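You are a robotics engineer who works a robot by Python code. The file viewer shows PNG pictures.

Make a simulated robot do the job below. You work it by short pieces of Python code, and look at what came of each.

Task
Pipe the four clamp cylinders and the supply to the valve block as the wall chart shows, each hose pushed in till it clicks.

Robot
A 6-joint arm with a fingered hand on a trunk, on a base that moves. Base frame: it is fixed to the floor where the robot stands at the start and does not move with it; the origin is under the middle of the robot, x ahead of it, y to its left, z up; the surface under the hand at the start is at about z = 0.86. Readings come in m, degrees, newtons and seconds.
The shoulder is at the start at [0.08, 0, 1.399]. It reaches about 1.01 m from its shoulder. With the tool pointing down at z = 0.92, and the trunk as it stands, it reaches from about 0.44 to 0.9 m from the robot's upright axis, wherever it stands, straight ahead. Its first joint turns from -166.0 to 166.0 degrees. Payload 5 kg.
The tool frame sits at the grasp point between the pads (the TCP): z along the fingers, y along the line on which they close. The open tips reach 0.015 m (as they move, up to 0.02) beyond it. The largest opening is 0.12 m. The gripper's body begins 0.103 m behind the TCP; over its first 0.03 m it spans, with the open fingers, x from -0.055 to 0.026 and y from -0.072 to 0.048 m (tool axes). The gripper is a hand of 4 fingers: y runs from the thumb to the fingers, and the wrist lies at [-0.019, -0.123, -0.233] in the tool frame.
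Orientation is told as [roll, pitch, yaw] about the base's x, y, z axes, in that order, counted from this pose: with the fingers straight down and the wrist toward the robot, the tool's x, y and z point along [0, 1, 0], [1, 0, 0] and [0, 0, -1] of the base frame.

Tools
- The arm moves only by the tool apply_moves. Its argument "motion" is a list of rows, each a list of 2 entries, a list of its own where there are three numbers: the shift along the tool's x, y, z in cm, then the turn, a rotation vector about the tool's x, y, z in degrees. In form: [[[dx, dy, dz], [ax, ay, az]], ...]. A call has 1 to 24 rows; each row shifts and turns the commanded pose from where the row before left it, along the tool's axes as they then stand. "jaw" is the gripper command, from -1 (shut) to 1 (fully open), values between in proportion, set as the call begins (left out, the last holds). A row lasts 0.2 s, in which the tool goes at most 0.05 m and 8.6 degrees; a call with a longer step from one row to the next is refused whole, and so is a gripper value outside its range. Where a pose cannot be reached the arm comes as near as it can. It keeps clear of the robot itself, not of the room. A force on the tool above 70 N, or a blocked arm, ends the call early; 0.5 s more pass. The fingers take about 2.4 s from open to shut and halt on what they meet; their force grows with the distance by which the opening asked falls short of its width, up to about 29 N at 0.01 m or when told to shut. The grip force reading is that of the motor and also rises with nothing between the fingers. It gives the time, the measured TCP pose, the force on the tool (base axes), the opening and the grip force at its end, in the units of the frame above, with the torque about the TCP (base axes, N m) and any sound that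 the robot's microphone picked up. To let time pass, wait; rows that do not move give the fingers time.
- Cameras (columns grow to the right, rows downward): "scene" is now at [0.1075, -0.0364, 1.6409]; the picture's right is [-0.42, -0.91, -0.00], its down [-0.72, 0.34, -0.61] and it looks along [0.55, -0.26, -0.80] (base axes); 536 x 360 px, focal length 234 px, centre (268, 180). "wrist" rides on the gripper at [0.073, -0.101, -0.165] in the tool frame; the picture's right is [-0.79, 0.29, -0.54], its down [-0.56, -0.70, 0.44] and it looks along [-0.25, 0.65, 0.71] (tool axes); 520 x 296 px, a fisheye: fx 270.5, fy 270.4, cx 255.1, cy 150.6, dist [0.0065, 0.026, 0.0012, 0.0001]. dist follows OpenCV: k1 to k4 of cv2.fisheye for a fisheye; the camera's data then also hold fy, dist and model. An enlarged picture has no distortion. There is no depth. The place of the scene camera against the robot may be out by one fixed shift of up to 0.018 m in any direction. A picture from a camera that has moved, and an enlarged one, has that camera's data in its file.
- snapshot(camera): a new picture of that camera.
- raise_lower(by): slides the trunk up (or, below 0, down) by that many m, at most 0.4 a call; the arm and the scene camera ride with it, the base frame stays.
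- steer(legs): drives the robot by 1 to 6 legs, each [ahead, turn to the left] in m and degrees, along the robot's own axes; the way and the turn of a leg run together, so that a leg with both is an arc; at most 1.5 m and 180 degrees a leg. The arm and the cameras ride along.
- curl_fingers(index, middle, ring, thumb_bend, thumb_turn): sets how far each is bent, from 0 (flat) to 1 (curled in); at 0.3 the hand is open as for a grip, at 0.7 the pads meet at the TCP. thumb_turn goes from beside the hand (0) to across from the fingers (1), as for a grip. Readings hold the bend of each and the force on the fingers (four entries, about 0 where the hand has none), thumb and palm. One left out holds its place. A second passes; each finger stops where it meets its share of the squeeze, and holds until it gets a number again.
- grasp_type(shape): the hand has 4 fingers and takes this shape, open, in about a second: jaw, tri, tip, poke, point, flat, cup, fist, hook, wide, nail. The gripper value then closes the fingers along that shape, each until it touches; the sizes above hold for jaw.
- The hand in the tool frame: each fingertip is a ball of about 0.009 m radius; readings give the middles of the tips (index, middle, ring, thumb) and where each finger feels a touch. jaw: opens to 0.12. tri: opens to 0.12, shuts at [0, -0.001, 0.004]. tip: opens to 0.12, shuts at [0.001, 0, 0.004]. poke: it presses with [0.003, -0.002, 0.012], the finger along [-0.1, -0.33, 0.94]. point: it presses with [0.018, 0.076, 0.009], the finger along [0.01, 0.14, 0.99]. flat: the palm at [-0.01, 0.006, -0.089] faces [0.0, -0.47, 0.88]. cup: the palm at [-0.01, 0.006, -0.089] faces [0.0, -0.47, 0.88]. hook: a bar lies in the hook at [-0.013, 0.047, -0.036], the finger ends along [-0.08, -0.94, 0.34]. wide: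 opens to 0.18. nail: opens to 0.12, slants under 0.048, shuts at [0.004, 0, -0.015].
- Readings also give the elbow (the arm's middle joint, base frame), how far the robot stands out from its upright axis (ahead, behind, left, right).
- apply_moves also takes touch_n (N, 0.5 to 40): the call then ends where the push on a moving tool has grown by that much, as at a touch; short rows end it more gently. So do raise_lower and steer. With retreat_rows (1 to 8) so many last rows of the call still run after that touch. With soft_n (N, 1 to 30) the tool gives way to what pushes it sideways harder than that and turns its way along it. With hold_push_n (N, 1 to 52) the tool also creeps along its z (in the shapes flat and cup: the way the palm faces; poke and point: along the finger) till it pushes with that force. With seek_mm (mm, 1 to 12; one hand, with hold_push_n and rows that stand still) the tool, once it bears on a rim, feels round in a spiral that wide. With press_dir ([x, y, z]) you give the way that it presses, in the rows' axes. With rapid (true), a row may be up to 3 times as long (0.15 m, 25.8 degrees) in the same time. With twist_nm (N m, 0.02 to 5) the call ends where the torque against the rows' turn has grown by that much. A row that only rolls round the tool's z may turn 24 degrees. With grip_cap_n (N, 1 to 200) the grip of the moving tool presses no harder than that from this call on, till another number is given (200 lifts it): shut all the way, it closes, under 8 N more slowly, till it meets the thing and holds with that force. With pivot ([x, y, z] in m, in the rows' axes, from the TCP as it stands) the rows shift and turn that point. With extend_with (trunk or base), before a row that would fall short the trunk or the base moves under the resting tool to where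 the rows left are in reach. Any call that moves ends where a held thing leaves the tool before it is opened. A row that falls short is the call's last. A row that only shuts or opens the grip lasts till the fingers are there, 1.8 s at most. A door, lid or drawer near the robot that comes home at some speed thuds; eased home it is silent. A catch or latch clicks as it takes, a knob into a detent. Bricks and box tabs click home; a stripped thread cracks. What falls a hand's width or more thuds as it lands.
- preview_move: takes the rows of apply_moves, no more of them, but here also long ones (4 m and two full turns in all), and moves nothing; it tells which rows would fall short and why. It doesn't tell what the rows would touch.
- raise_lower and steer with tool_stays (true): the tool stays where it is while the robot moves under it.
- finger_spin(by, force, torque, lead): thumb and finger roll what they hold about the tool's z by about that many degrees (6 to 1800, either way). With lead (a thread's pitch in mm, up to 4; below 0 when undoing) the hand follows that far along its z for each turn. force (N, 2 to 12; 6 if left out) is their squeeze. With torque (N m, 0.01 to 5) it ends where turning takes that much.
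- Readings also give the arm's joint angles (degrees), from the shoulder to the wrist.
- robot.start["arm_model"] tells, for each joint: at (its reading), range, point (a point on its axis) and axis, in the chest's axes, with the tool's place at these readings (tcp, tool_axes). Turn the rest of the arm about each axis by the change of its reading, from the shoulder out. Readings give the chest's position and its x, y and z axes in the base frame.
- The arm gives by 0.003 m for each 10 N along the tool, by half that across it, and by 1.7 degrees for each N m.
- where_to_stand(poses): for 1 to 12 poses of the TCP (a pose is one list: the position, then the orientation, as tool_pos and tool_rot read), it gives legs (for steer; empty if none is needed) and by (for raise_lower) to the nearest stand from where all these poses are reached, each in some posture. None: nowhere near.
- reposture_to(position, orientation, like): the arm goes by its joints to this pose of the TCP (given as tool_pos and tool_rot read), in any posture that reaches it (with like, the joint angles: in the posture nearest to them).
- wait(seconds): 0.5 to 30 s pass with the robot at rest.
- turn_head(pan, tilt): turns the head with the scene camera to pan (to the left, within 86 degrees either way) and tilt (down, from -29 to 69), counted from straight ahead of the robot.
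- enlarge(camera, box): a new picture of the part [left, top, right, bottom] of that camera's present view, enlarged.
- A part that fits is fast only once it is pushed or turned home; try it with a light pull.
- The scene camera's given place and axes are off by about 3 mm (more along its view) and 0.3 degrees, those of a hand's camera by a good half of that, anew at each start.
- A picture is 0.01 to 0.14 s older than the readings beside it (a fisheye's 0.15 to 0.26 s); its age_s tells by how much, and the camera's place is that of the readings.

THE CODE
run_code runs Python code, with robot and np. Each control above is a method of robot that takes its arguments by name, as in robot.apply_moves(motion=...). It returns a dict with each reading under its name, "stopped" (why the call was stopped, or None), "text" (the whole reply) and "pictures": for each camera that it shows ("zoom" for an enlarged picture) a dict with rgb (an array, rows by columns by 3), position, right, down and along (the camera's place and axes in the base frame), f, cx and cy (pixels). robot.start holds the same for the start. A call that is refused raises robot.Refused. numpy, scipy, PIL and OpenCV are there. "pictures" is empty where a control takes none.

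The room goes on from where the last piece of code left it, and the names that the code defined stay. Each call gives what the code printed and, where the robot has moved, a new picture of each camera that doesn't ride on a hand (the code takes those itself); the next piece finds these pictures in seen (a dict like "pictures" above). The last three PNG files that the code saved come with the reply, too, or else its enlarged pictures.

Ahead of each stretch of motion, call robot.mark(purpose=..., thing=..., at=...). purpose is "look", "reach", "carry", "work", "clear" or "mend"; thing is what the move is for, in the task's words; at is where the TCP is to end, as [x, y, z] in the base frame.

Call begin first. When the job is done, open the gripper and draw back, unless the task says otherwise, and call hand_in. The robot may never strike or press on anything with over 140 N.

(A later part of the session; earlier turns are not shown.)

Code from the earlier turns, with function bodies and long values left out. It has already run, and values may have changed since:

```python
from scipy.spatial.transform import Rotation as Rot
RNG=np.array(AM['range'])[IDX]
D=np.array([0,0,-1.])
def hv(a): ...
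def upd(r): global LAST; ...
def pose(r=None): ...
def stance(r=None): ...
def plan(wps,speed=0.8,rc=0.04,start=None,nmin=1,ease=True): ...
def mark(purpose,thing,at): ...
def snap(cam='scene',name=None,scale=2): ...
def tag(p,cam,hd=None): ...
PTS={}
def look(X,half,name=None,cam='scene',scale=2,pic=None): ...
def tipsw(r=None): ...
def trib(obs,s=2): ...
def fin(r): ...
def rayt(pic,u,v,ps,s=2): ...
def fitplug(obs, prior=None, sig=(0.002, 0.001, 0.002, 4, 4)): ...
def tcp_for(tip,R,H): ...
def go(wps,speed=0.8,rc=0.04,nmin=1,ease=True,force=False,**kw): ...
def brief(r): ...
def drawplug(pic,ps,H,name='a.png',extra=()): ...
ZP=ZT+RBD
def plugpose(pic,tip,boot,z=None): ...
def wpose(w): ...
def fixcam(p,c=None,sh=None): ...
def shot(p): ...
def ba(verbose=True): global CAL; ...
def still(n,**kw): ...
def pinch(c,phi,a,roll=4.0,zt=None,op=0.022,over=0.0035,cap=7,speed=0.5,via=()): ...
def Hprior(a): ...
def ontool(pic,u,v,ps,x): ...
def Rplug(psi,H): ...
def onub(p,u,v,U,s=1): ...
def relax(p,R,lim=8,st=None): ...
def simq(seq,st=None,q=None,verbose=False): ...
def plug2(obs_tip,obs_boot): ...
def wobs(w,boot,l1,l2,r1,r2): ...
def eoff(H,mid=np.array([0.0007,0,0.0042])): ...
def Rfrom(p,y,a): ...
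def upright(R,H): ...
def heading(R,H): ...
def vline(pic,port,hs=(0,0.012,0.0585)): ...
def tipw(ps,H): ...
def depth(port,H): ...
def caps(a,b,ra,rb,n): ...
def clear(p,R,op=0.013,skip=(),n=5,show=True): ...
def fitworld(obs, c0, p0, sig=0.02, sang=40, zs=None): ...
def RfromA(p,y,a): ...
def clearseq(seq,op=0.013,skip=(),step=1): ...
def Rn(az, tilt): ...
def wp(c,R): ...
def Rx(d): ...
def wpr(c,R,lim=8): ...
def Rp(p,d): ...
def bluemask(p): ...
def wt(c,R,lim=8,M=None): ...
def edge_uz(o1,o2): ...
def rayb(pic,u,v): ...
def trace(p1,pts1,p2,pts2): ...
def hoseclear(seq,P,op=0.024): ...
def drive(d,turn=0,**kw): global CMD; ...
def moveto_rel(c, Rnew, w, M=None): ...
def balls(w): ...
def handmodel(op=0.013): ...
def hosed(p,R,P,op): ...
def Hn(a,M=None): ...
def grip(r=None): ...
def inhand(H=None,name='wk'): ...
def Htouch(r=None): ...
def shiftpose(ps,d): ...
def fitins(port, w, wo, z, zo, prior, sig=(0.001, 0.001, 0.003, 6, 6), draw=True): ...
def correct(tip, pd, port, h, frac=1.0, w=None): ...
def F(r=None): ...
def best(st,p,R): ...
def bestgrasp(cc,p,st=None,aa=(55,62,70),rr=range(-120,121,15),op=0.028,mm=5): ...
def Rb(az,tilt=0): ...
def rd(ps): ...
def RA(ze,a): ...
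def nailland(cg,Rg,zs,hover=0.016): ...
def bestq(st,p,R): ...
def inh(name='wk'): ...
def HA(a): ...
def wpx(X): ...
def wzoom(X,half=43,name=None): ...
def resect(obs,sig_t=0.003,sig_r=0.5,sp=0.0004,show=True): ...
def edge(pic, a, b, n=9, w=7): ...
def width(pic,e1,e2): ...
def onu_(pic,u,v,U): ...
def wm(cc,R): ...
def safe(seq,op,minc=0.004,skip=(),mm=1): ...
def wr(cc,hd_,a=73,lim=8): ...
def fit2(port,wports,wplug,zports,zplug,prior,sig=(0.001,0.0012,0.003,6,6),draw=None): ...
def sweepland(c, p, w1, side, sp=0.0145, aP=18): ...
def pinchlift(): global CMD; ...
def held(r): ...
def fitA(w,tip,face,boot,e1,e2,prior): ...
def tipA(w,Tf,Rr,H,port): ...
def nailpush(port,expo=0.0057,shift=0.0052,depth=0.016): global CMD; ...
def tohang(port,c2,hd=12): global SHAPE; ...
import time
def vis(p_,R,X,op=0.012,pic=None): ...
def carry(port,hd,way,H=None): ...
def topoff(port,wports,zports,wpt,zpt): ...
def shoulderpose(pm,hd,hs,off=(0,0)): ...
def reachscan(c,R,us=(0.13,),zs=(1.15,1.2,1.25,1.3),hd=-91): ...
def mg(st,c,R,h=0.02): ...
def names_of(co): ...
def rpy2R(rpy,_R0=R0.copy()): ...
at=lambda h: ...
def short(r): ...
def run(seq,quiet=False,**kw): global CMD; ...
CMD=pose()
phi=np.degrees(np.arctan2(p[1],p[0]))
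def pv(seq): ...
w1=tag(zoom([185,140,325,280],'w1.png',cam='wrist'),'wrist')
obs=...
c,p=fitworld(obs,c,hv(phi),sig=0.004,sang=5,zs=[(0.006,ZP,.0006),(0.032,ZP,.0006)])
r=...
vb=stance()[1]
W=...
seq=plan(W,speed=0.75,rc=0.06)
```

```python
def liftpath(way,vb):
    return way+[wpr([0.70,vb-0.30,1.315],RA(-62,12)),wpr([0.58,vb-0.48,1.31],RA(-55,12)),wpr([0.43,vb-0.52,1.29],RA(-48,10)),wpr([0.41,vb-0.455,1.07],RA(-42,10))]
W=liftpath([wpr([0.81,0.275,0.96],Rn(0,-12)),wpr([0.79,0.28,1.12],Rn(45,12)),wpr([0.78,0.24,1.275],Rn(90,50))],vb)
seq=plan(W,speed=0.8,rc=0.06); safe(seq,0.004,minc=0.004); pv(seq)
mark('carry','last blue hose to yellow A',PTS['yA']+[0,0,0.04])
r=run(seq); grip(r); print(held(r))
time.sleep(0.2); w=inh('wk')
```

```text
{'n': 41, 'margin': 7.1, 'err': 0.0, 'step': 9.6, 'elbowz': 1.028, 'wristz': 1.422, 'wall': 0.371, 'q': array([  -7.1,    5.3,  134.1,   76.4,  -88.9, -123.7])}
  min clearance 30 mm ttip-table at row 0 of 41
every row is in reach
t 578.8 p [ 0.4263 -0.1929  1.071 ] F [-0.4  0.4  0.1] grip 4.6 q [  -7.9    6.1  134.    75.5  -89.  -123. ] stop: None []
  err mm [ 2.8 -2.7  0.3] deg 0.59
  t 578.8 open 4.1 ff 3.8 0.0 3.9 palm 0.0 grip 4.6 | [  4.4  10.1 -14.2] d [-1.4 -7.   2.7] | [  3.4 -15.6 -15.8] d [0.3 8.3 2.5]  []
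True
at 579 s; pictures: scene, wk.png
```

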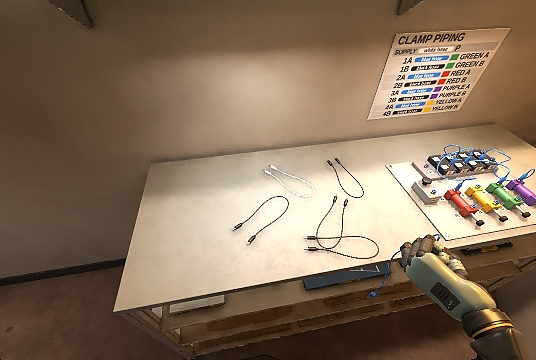

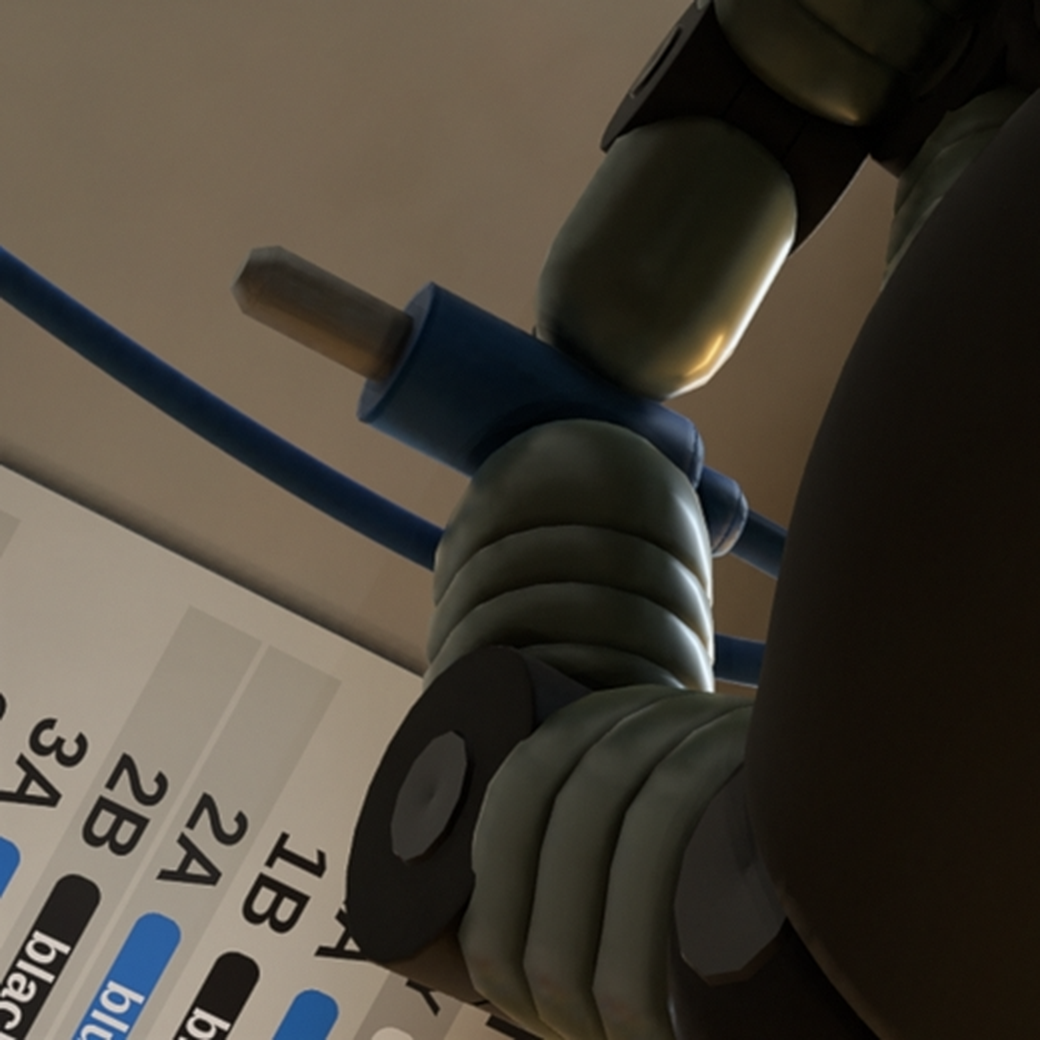

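```python
r=drive(0.512); grip(r); print(held(r))
upd(robot.turn_head(pan=55,tilt=47))
z1=look(np.array([0.66,-0.68,0.93]),75,'a.png'); w=inh('wk')
```

```text
stance [  0.135  -0.241 -89.8     1.3  ] None t 584.5
  t 584.5 open 4.1 ff 3.7 0.0 3.8 palm 0.0 grip 4.1 | [  4.4  10.1 -14.2] d [-1.3 -8.   2.9] | [  3.4 -15.6 -15.8] d [0.8 9.3 2.3]  []
True
at 586 s; pictures: scene, a.png, wk.png
```

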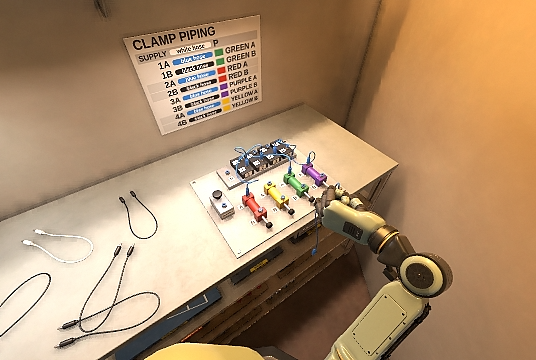

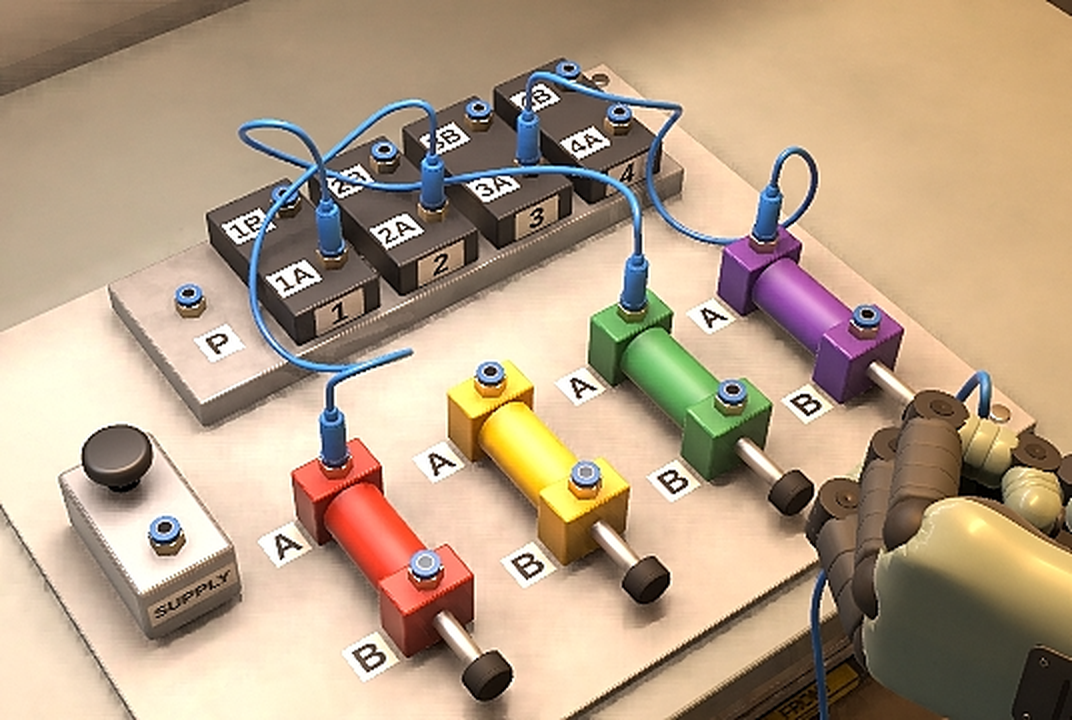

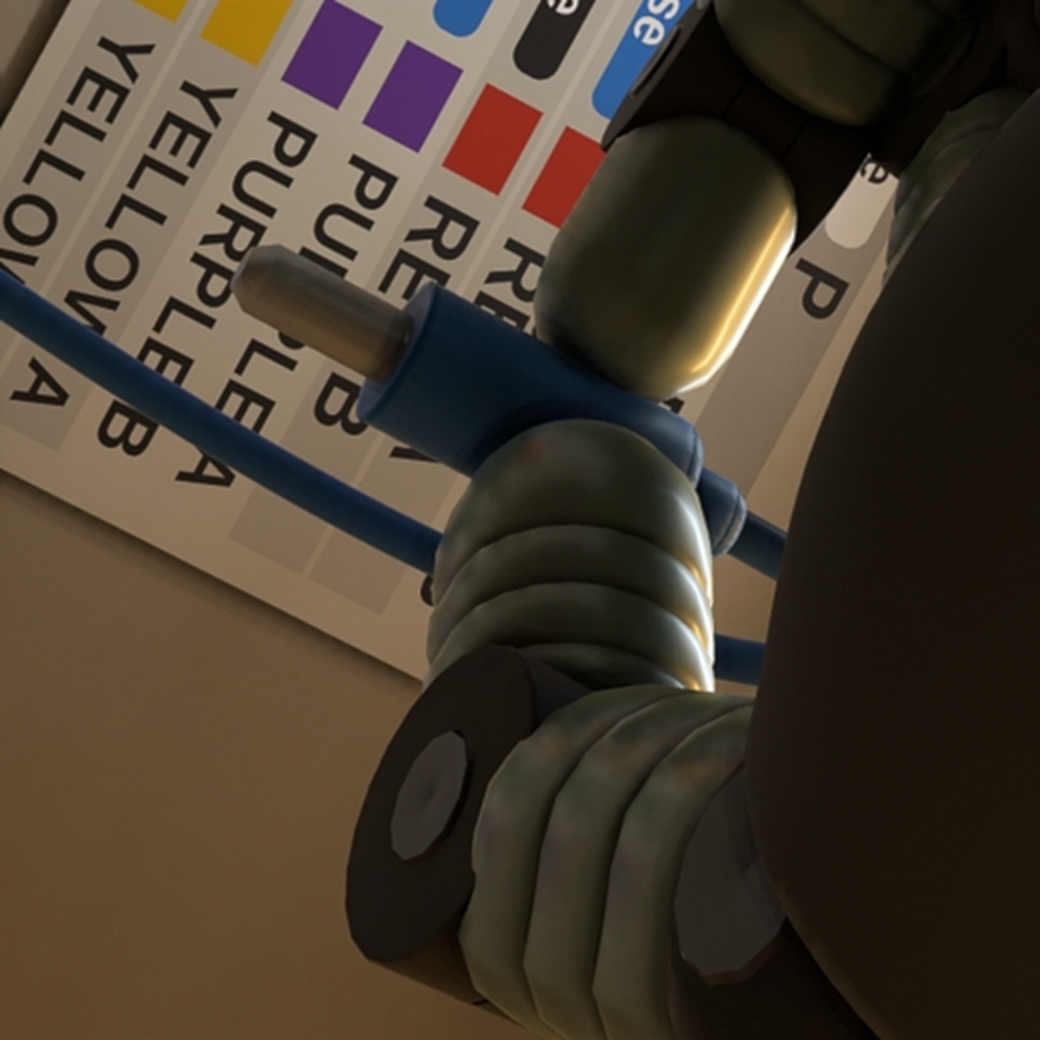

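```python
H=fitA(w,(247,272),(397,351),(736,523),((445,290),(525,331)),((375,425),(460,469)),HA(12))
port=PTS['yA']
def RAplug(ze,H):
    a=np.degrees(np.arctan2(H[1][2],H[1][0])); R=RA(ze,a); p_=R@H[1]; ax=np.cross(p_,D)
    return Rot.from_rotvec(ax/max(np.linalg.norm(ax),1e-9)*np.arccos(min(1,p_@D))).as_matrix()@R
for ze in (-50,-45,-40,-35,-30,-20):
    R=RAplug(ze,H); p_=tcp_for(port+[0,0,-0.012],R,H); print(ze,best(stance(),p_,R),end=' '); clear(p_,R,0.004,n=4)
```

```text
C [ 0.007  -0.0025 -0.0105] a 174.4 yaw -2.9 res [-0.4  0.   0.6  1.1 -0.7 -0.6 -1.2  0.6  0.1  1.1 -0.6 -0.4  0.1 -0.3  0.1  1.  -0.2  0.3  0.8  0.7]
   dist by size 0.1901 model 0.1944
-50 (40, array([ -50.,    4.,  107.,   52.,  -35., -132.]))   clear: ['cam-table 2', 'palm-rBfit 9', 'cam-plate 10', 'index-rAplug 10']
-45 (33, array([ -47.,    5.,  105.,   60.,  -41., -139.]))   clear: ['cam-table 2', 'palm-rBfit 10', 'thumb-yBfit 10', 'ttip-yAfit 11']
-40 (28, array([ -45.,    6.,  104.,   66.,  -47., -144.]))   clear: ['cam-table 3', 'thumb-yBfit 10', 'ttip-yAfit 11', 'itip-yAfit 12']
-35 (24, array([ -42.,    8.,  101.,   71.,  -54., -148.]))   clear: ['cam-table 4', 'thumb-yBfit 10', 'ttip-yAfit 11', 'itip-yAfit 12']
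-30 (21, array([ -40.,   10.,   98.,   75.,  -60., -151.]))   clear: ['cam-table 4', 'thumb-yBfit 10', 'ttip-yAfit 11', 'itip-yAfit 12']
-20 (16, array([ -37.,   15.,   91.,   81.,  -72., -156.]))   clear: ['cam-table 3', 'thumb-yBfit 9', 'ttip-yAfit 11', 'itip-yAfit 12']
at 586 s; pictures: none, as the robot has not moved
```

```python
def Hwith(H,a):
    yaw=H[1][1]; p_=np.array([np.cos(np.radians(a))*np.sqrt(1-yaw**2),yaw,np.sin(np.radians(a))*np.sqrt(1-yaw**2)]); return (H[0],p_)
ze=-43; R=RAplug(ze,Hwith(H,9))
W=[wpr([0.50,-0.648,1.045],RA(-42,10)),wp([0.60,-0.652,1.01],R),(tcp_for(port+[-0.012,0,0.034],R,H),R),(tcp_for(port+[0,0,0.02],R,H),R)]
seq=plan(W,speed=0.5,rc=0.04); safe(seq,0.004,minc=0.008); pv(seq)
r=run(seq+[seq[-1]]); grip(r); print(held(r)); time.sleep(0.3)
w4=tag(snap('wrist','w4.png'),'wrist'); wq=wzoom(port+[0,0,0.03],52,'wq.png'); z1=look(np.array([0.62,-0.68,0.90]),75,'a.png')
```

```text
{'n': 14, 'margin': 11.9, 'err': 0.0, 'step': 4.1, 'elbowz': 1.022, 'wristz': 1.132, 'wall': 0.37, 'q': array([ -46. ,    7.9,  109.4,   54.5,  -49.4, -128.9])}
  min clearance 24 mm index-rAplug at row 13 of 14
every row is in reach
t 591.6 p [ 0.6852 -0.6669  0.973 ] F [-0.3 -1.1  0.6] grip 4.0 q [ -46.3    7.9  109.6   53.8  -49.6 -128.3] stop: None []
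  err mm [-0.4  1.3  0.4] deg 0.40
  t 591.6 open 2.9 ff 5.2 0.0 5.5 palm 0.0 grip 4.0 | [  4.4  10.1 -14.2] d [-0.5 -7.6  4.6] | [  3.1 -14.8 -16.6] d [1.  7.8 6.6]  []
True
at 592 s; pictures: scene, w4.png, wq.png, a.png
```

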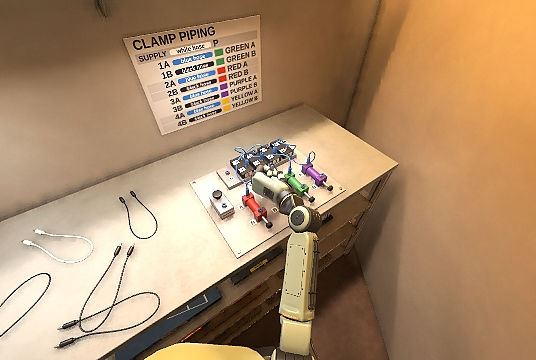

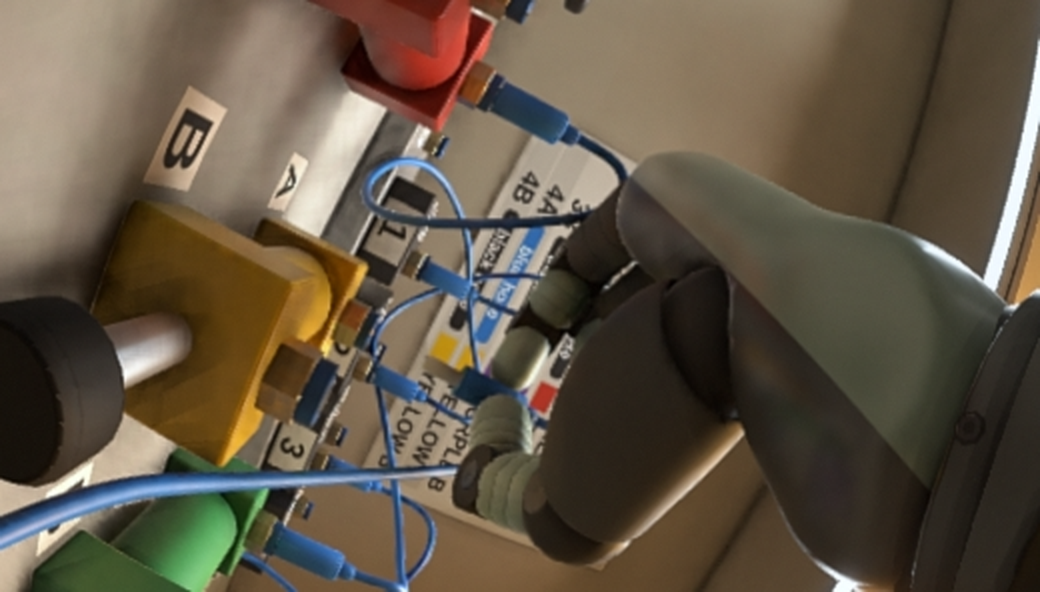

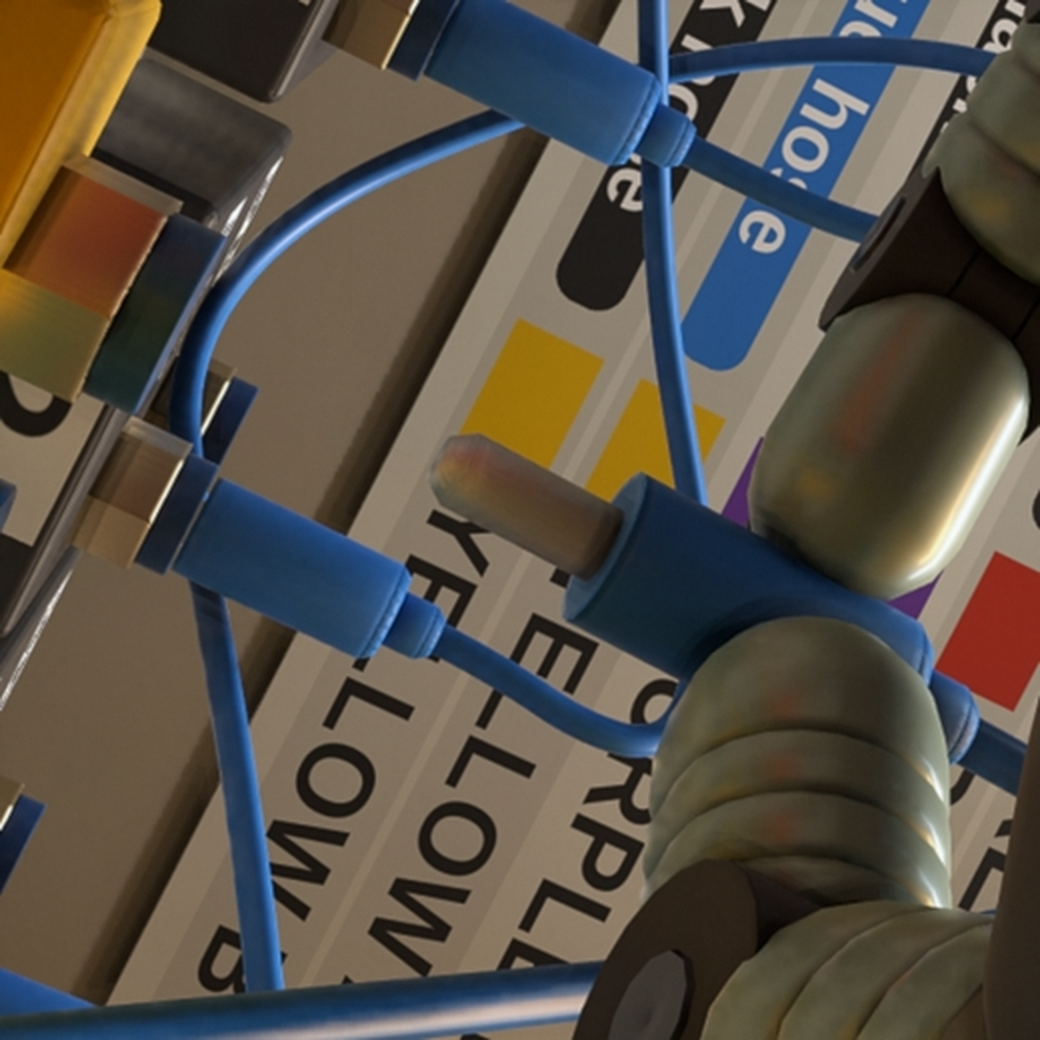

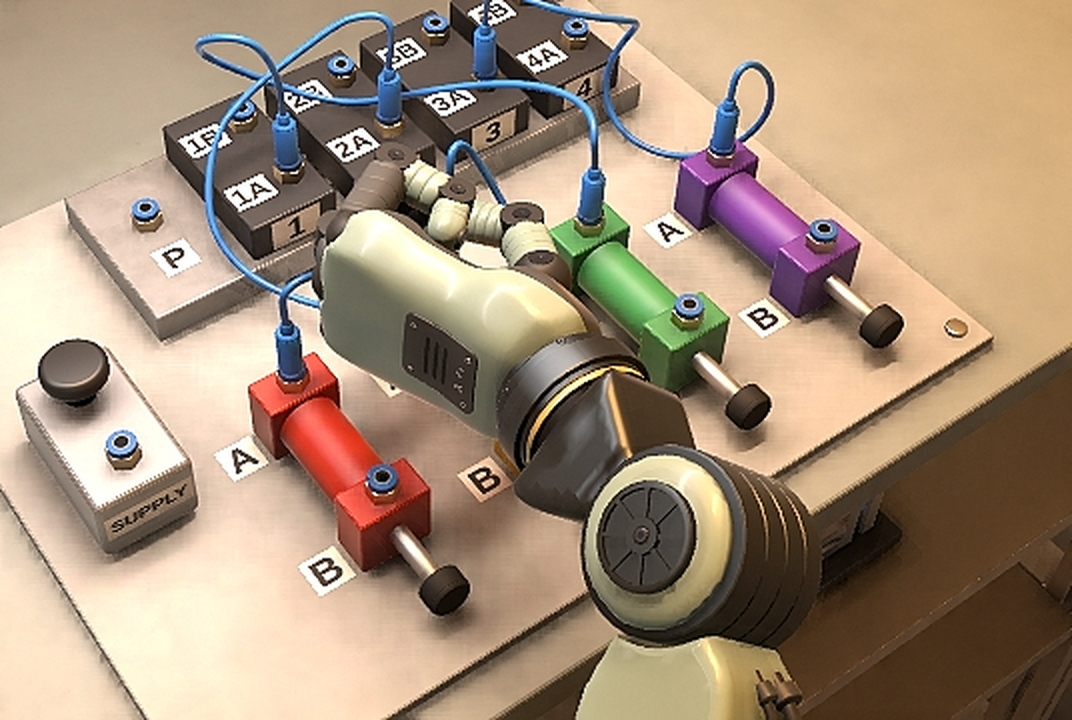

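```python
wB=wzoom(PTS['yB'],43,'a.png'); wR=wzoom(PTS['rA'],43,'b.png'); wG=wzoom(PTS['gA'],43,'c.png')
```

```text
at 592 s; pictures: a.png, b.png, c.png
```

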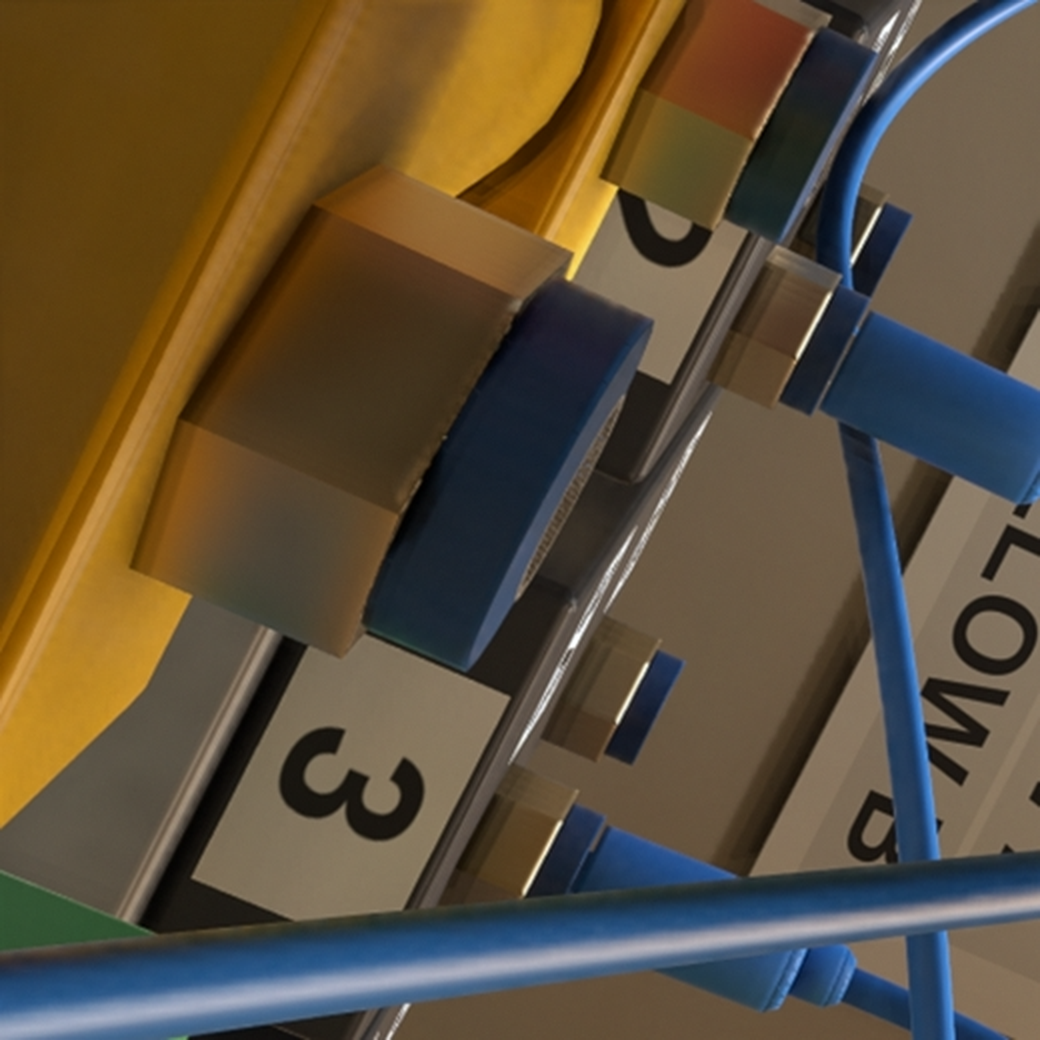

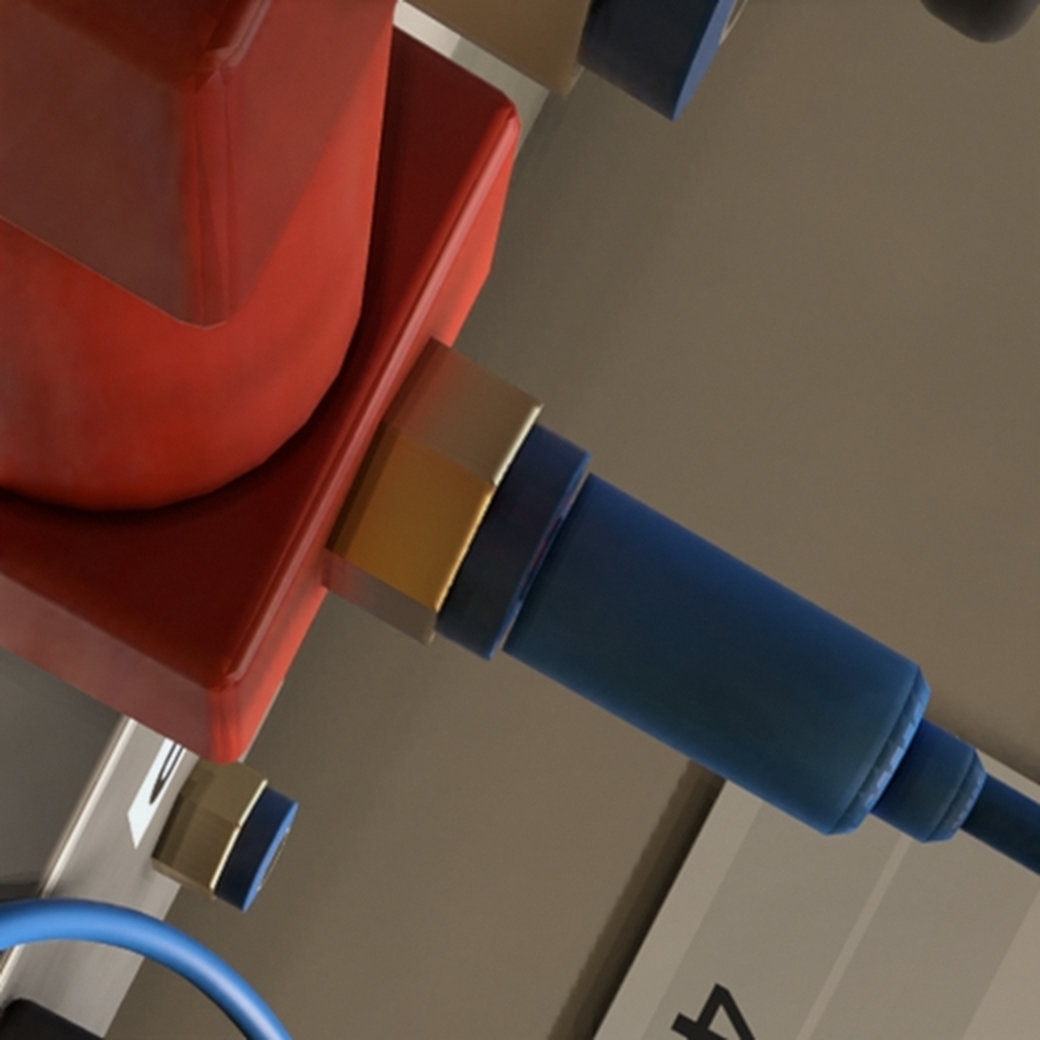

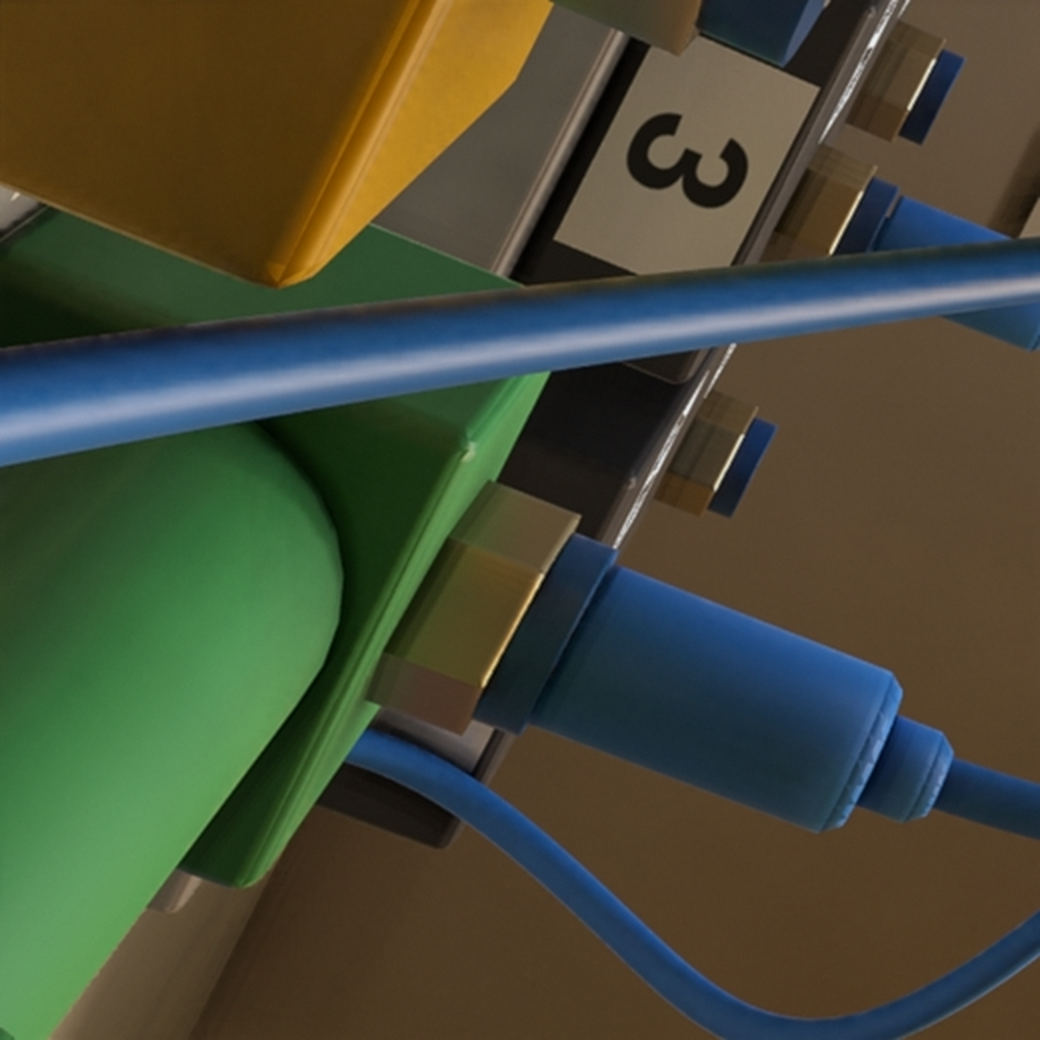

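```python
Tf,Rr=resect([(wq,'yA',179.5,325.5),(wq,'2A',194,518),(wB,'yB',562,496),(wR,'rA',539.5,557),(wR,'P',271.5,857),(wG,'gA',569.5,642),(wG,'4B',753,471.5)])
H=fitA(wq,(444,463),(605,546),(965,733),((655,480),(735,521)),((582,626),(672,672)),H)
tip,pd=tipA(wq,Tf,Rr,H,port)
o,d=rayb(wq,444,463); print('ray',Rr@d)
```

```text
cam shift mm [ 1.1  0.7 -0.3] sd [0.5 0.4 0.4] rot deg [-0.11  0.12 -0.33] res [0.1 0.6 0.2 0.1 0.1 0.1 0.2]
C [ 0.007  -0.0028 -0.01  ] a 176.0 yaw -3.5 res [-0.3 -0.3  0.   0.3 -0.2 -0.  -1.1  0.7  0.1  1.2 -0.7 -0.  -0.1  0.1  0.   1.3 -0.2  0.3  0.4  0.5]
   dist by size 0.1926 model 0.1944
tip-port [ 0.1 -0.8 21.1] dir [-0.08   0.051 -0.995]
ray [ 0.9748 -0.2095  0.0762]
at 592 s; pictures: none, as the robot has not moved
```

```python
HH=H; tg=correct(tip,pd,port+[-0.0005,0,0],0.003,frac=0.35); seq=plan([tg],speed=0.25); safe(seq,0.004,minc=0.004); clear(tg[0]+[0,0,-0.012],tg[1],0.004)
r=run(seq+[seq[-1]]); grip(r); print(held(r)); time.sleep(0.25)
w4=tag(snap('wrist'),'wrist'); wR=wzoom(PTS['rA'],43,'b.png'); wG=wzoom(PTS['gA'],43,'c.png'); wq=wzoom(port+[0,0,0.02],48,'wq.png')
```

```text
{'n': 2, 'margin': 36.4, 'err': 0.0, 'step': 3.9, 'elbowz': 0.996, 'wristz': 1.01, 'wall': 0.533, 'q': array([ -46. ,    6.2,  106.9,   59.3,  -46. , -135.6])}
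  min clearance 15 mm index-rAplug at row 1 of 2
  clear: ['cam-table 8', 'ttip-yAfit 13', 'thumb-yBfit 13', 'itip-yAfit 14', 'palm-rBfit 15']
t 593.0 p [ 0.6852 -0.6659  0.9542] F [ 0.1 -0.5 -0.3] grip 8.2 q [ -46.2    6.3  106.8   59.3  -46.1 -135.6] stop: None []
  err mm [ 1.1  0.8 -0.7] deg 0.22
  t 593.0 open 2.6 ff 8.6 0.1 8.9 palm 0.1 grip 8.2 | [  4.4  10.1 -14.2] d [-2.1 -7.5  5.6] | [  3.1 -14.8 -16.6] d [0.3 6.7 6.8]  []
True
at 593 s; pictures: scene, b.png, c.png, wq.png
```

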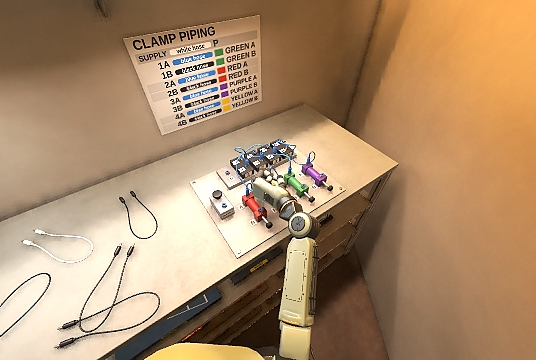

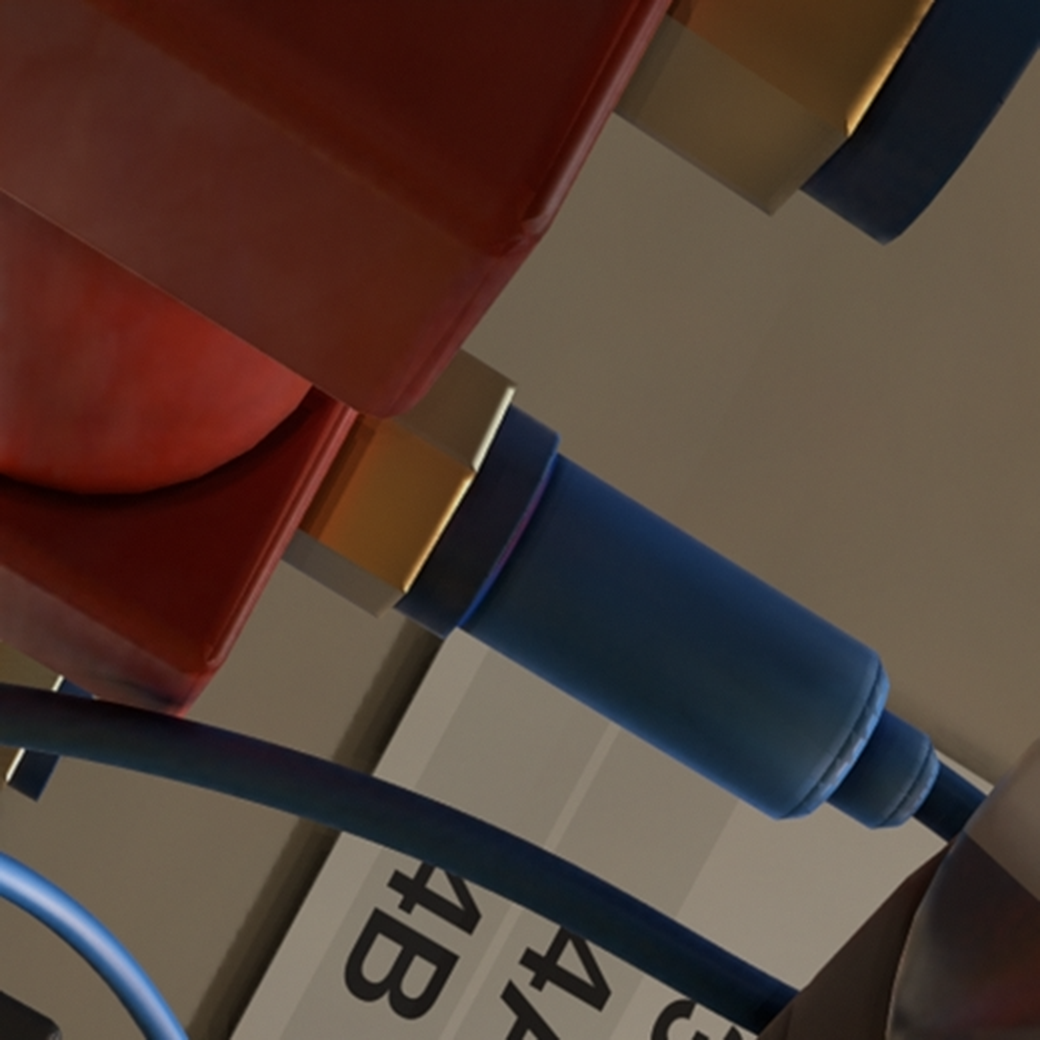

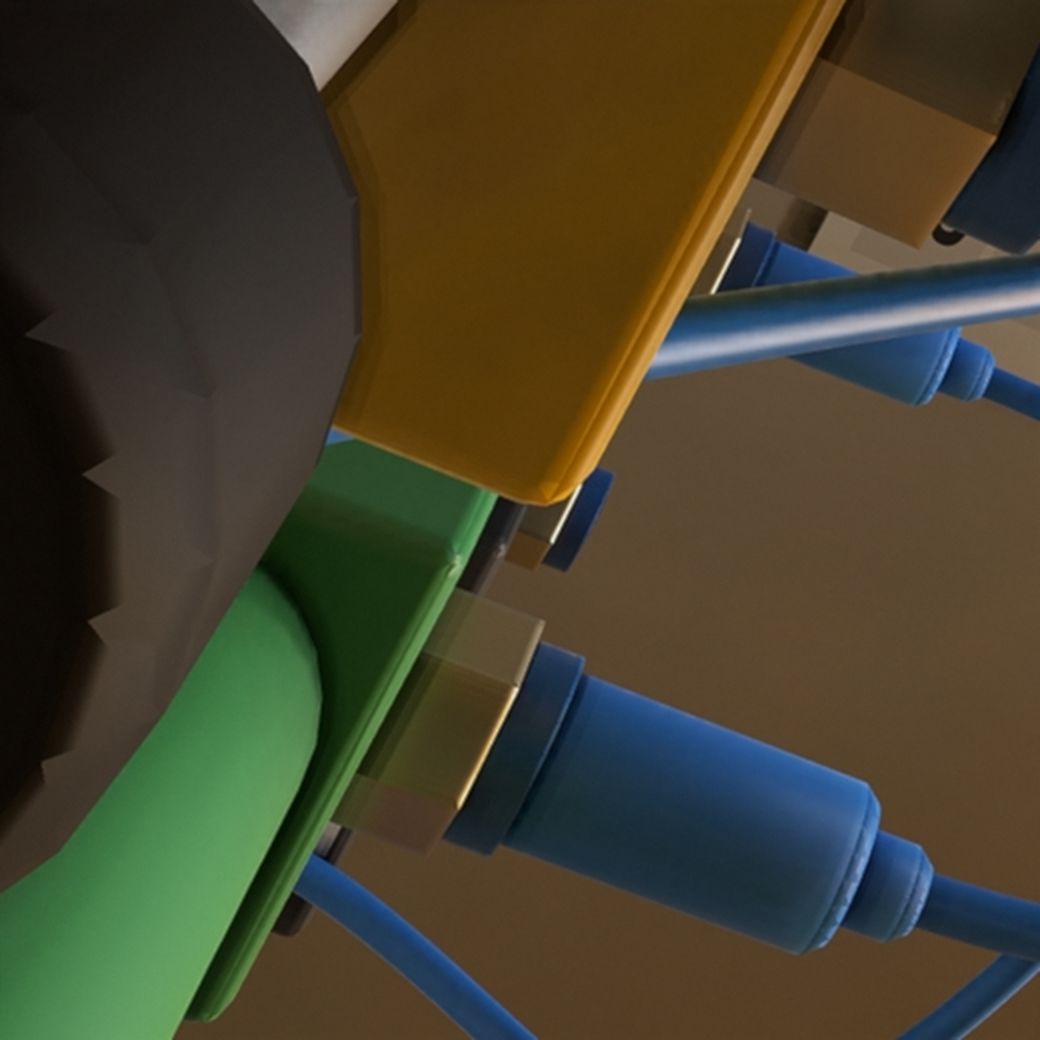

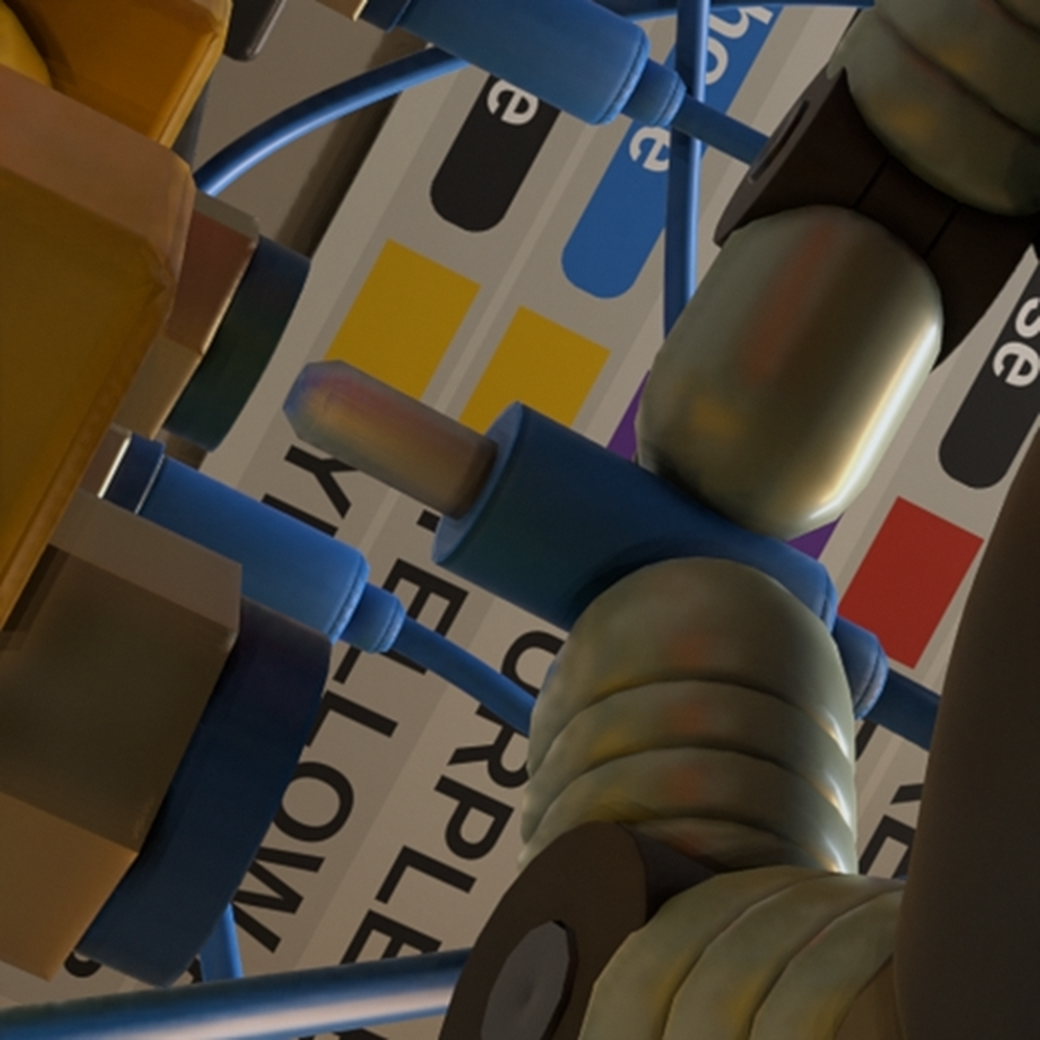

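```python
Tf,Rr=resect([(wq,'yA',261,355),(wq,'yB',250,815),(wR,'rA',501,536.5),(wG,'gA',538,756.5),(wG,'4B',590,524)])
H=fitA(wq,(299,392),(478,483),(872,678),((535,409),(628,457)),((452,569),(558,624)),H)
tip,pd=tipA(wq,Tf,Rr,H,port)
```

```text
cam shift mm [0.2 0.2 1.3] sd [0.6 0.4 0.5] rot deg [-0.09  0.01 -0.32] res [0.1 0.2 0.  0.1 0.1]
C [ 0.007  -0.0029 -0.0098] a 175.9 yaw -4.4 res [-0.1 -0.1  0.  -0.  -0.2 -0.5 -0.8  0.4  0.   0.9 -0.5 -0.5 -0.2 -0.1  0.3  0.1 -0.1  0.1  0.4  0.7]
   dist by size 0.1926 model 0.1945
tip-port [-0.3 -1.1  3.2] dir [-0.055  0.02  -0.998]
at 593 s; pictures: none, as the robot has not moved
```

```python
HH=H; tg=correct(tip,pd,port+[-0.0004,0,0],0.0025,frac=0.0); z0_=pose()[0][2]
mark('work','last blue hose into yellow A',tg[0]+[0,0,-0.015])
seq=[tg]+[(tg[0]+[-0.0012*max(0,k-2)/4,0,-0.012*k/6],tg[1]) for k in range(1,7)]
r=run(seq,touch_n=5); grip(r); print(F(r),'tip depth',(z0_-pose()[0][2])-(tip-port)[2]); time.sleep(0.25)
w4=tag(snap('wrist'),'wrist'); wq=wzoom(port+[0,0,0.015],48,'wq.png')
```

```text
t 594.7 p [ 0.6831 -0.6645  0.9455] F [-0.9  0.1  5.7] grip 8.6 q [ -46.2    5.7  105.7   60.9  -45.1 -137.9] stop: None []
  err mm [0.3 1.1 3.3] deg 0.14
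  t 594.7 open 1.7 ff 9.8 0.1 9.7 palm 0.0 grip 8.6 | [  4.7   8.6 -13.5] d [-2.3 -5.5  4. ] | [  1.7 -13.6 -16.3] d [-1.8  6.   7.3]  []
[-0.9  0.1  5.7] tip depth 0.005460547136280636
at 595 s; pictures: scene, wq.png
```

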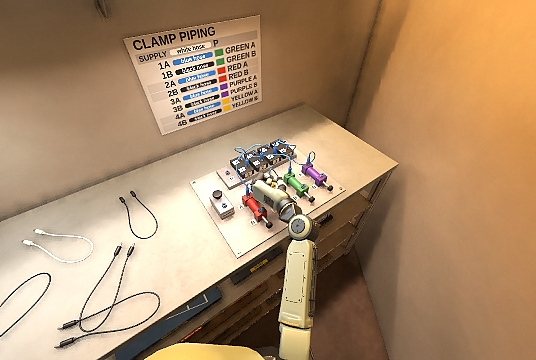

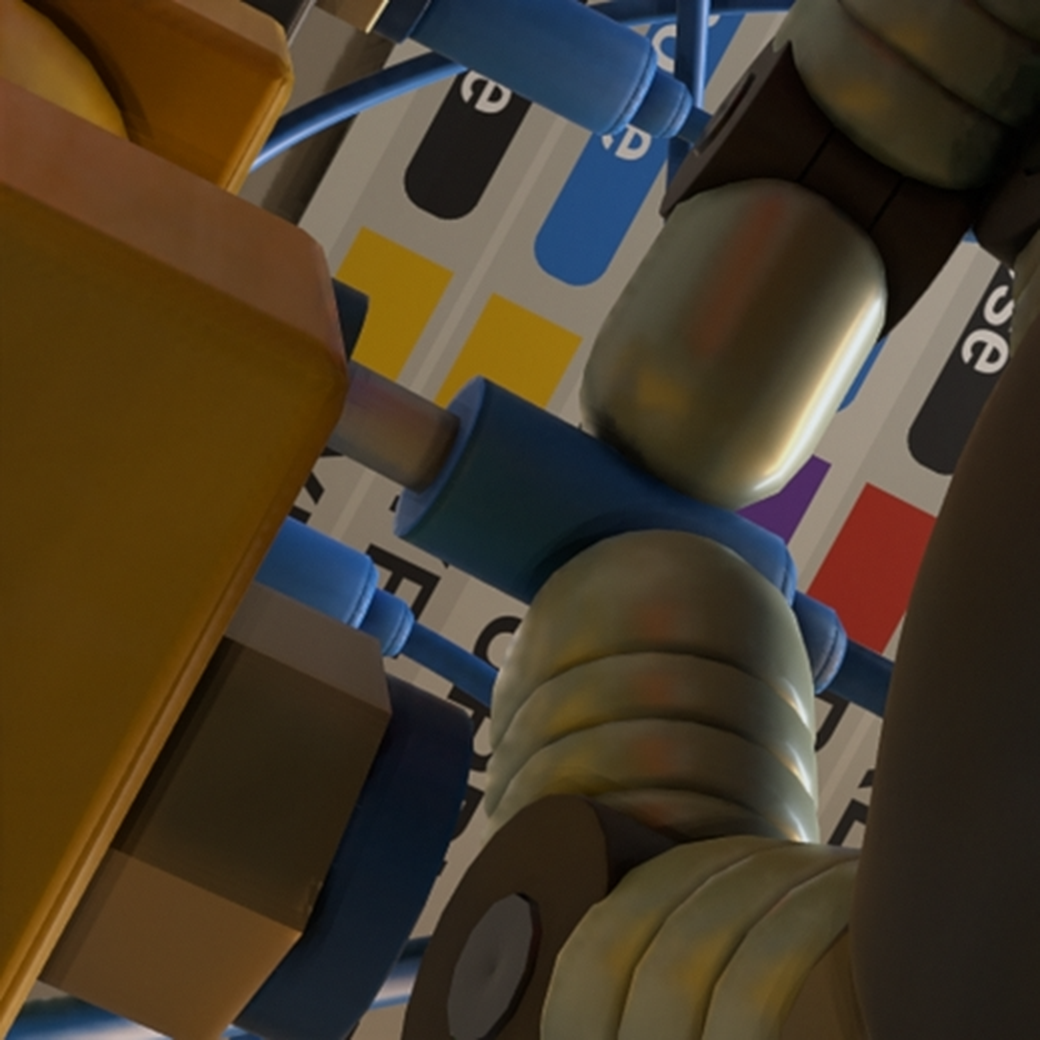

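```python
p2=CMD[0].copy()
seq=[(p2+[-a_,0.3*a_,-z_],CMD[1]) for a_,z_ in ((0.0007,-0.001),(0.0014,-0.001),(0.0018,0),(0.0018,0.0015),(0.0018,0.003))]
r=run(seq,touch_n=4); grip(r); print(F(r),'tip depth',(z0_-pose()[0][2])-(tip-port)[2]); time.sleep(0.25)
w4=tag(snap('wrist'),'wrist'); wq=wzoom(port+[0,0,0.015],48,'wq.png')
```

```text
t 595.9 p [ 0.6816 -0.6648  0.9422] F [0.2 0.3 5. ] grip 9.1 q [ -46.1    5.5  105.5   61.3  -45.  -138.4] stop: None []
  err mm [0.6 0.2 3. ] deg 0.23
  t 595.9 open 2.1 ff 10.2 0.0 11.0 palm 0.0 grip 9.1 | [  5.8   8.7 -14.2] d [-1.7 -6.   4.7] | [  1.7 -13.6 -16.3] d [1.4 5.8 6.7]  []
[0.2 0.3 5. ] tip depth 0.008760547136280605
at 596 s; pictures: scene, wq.png
```

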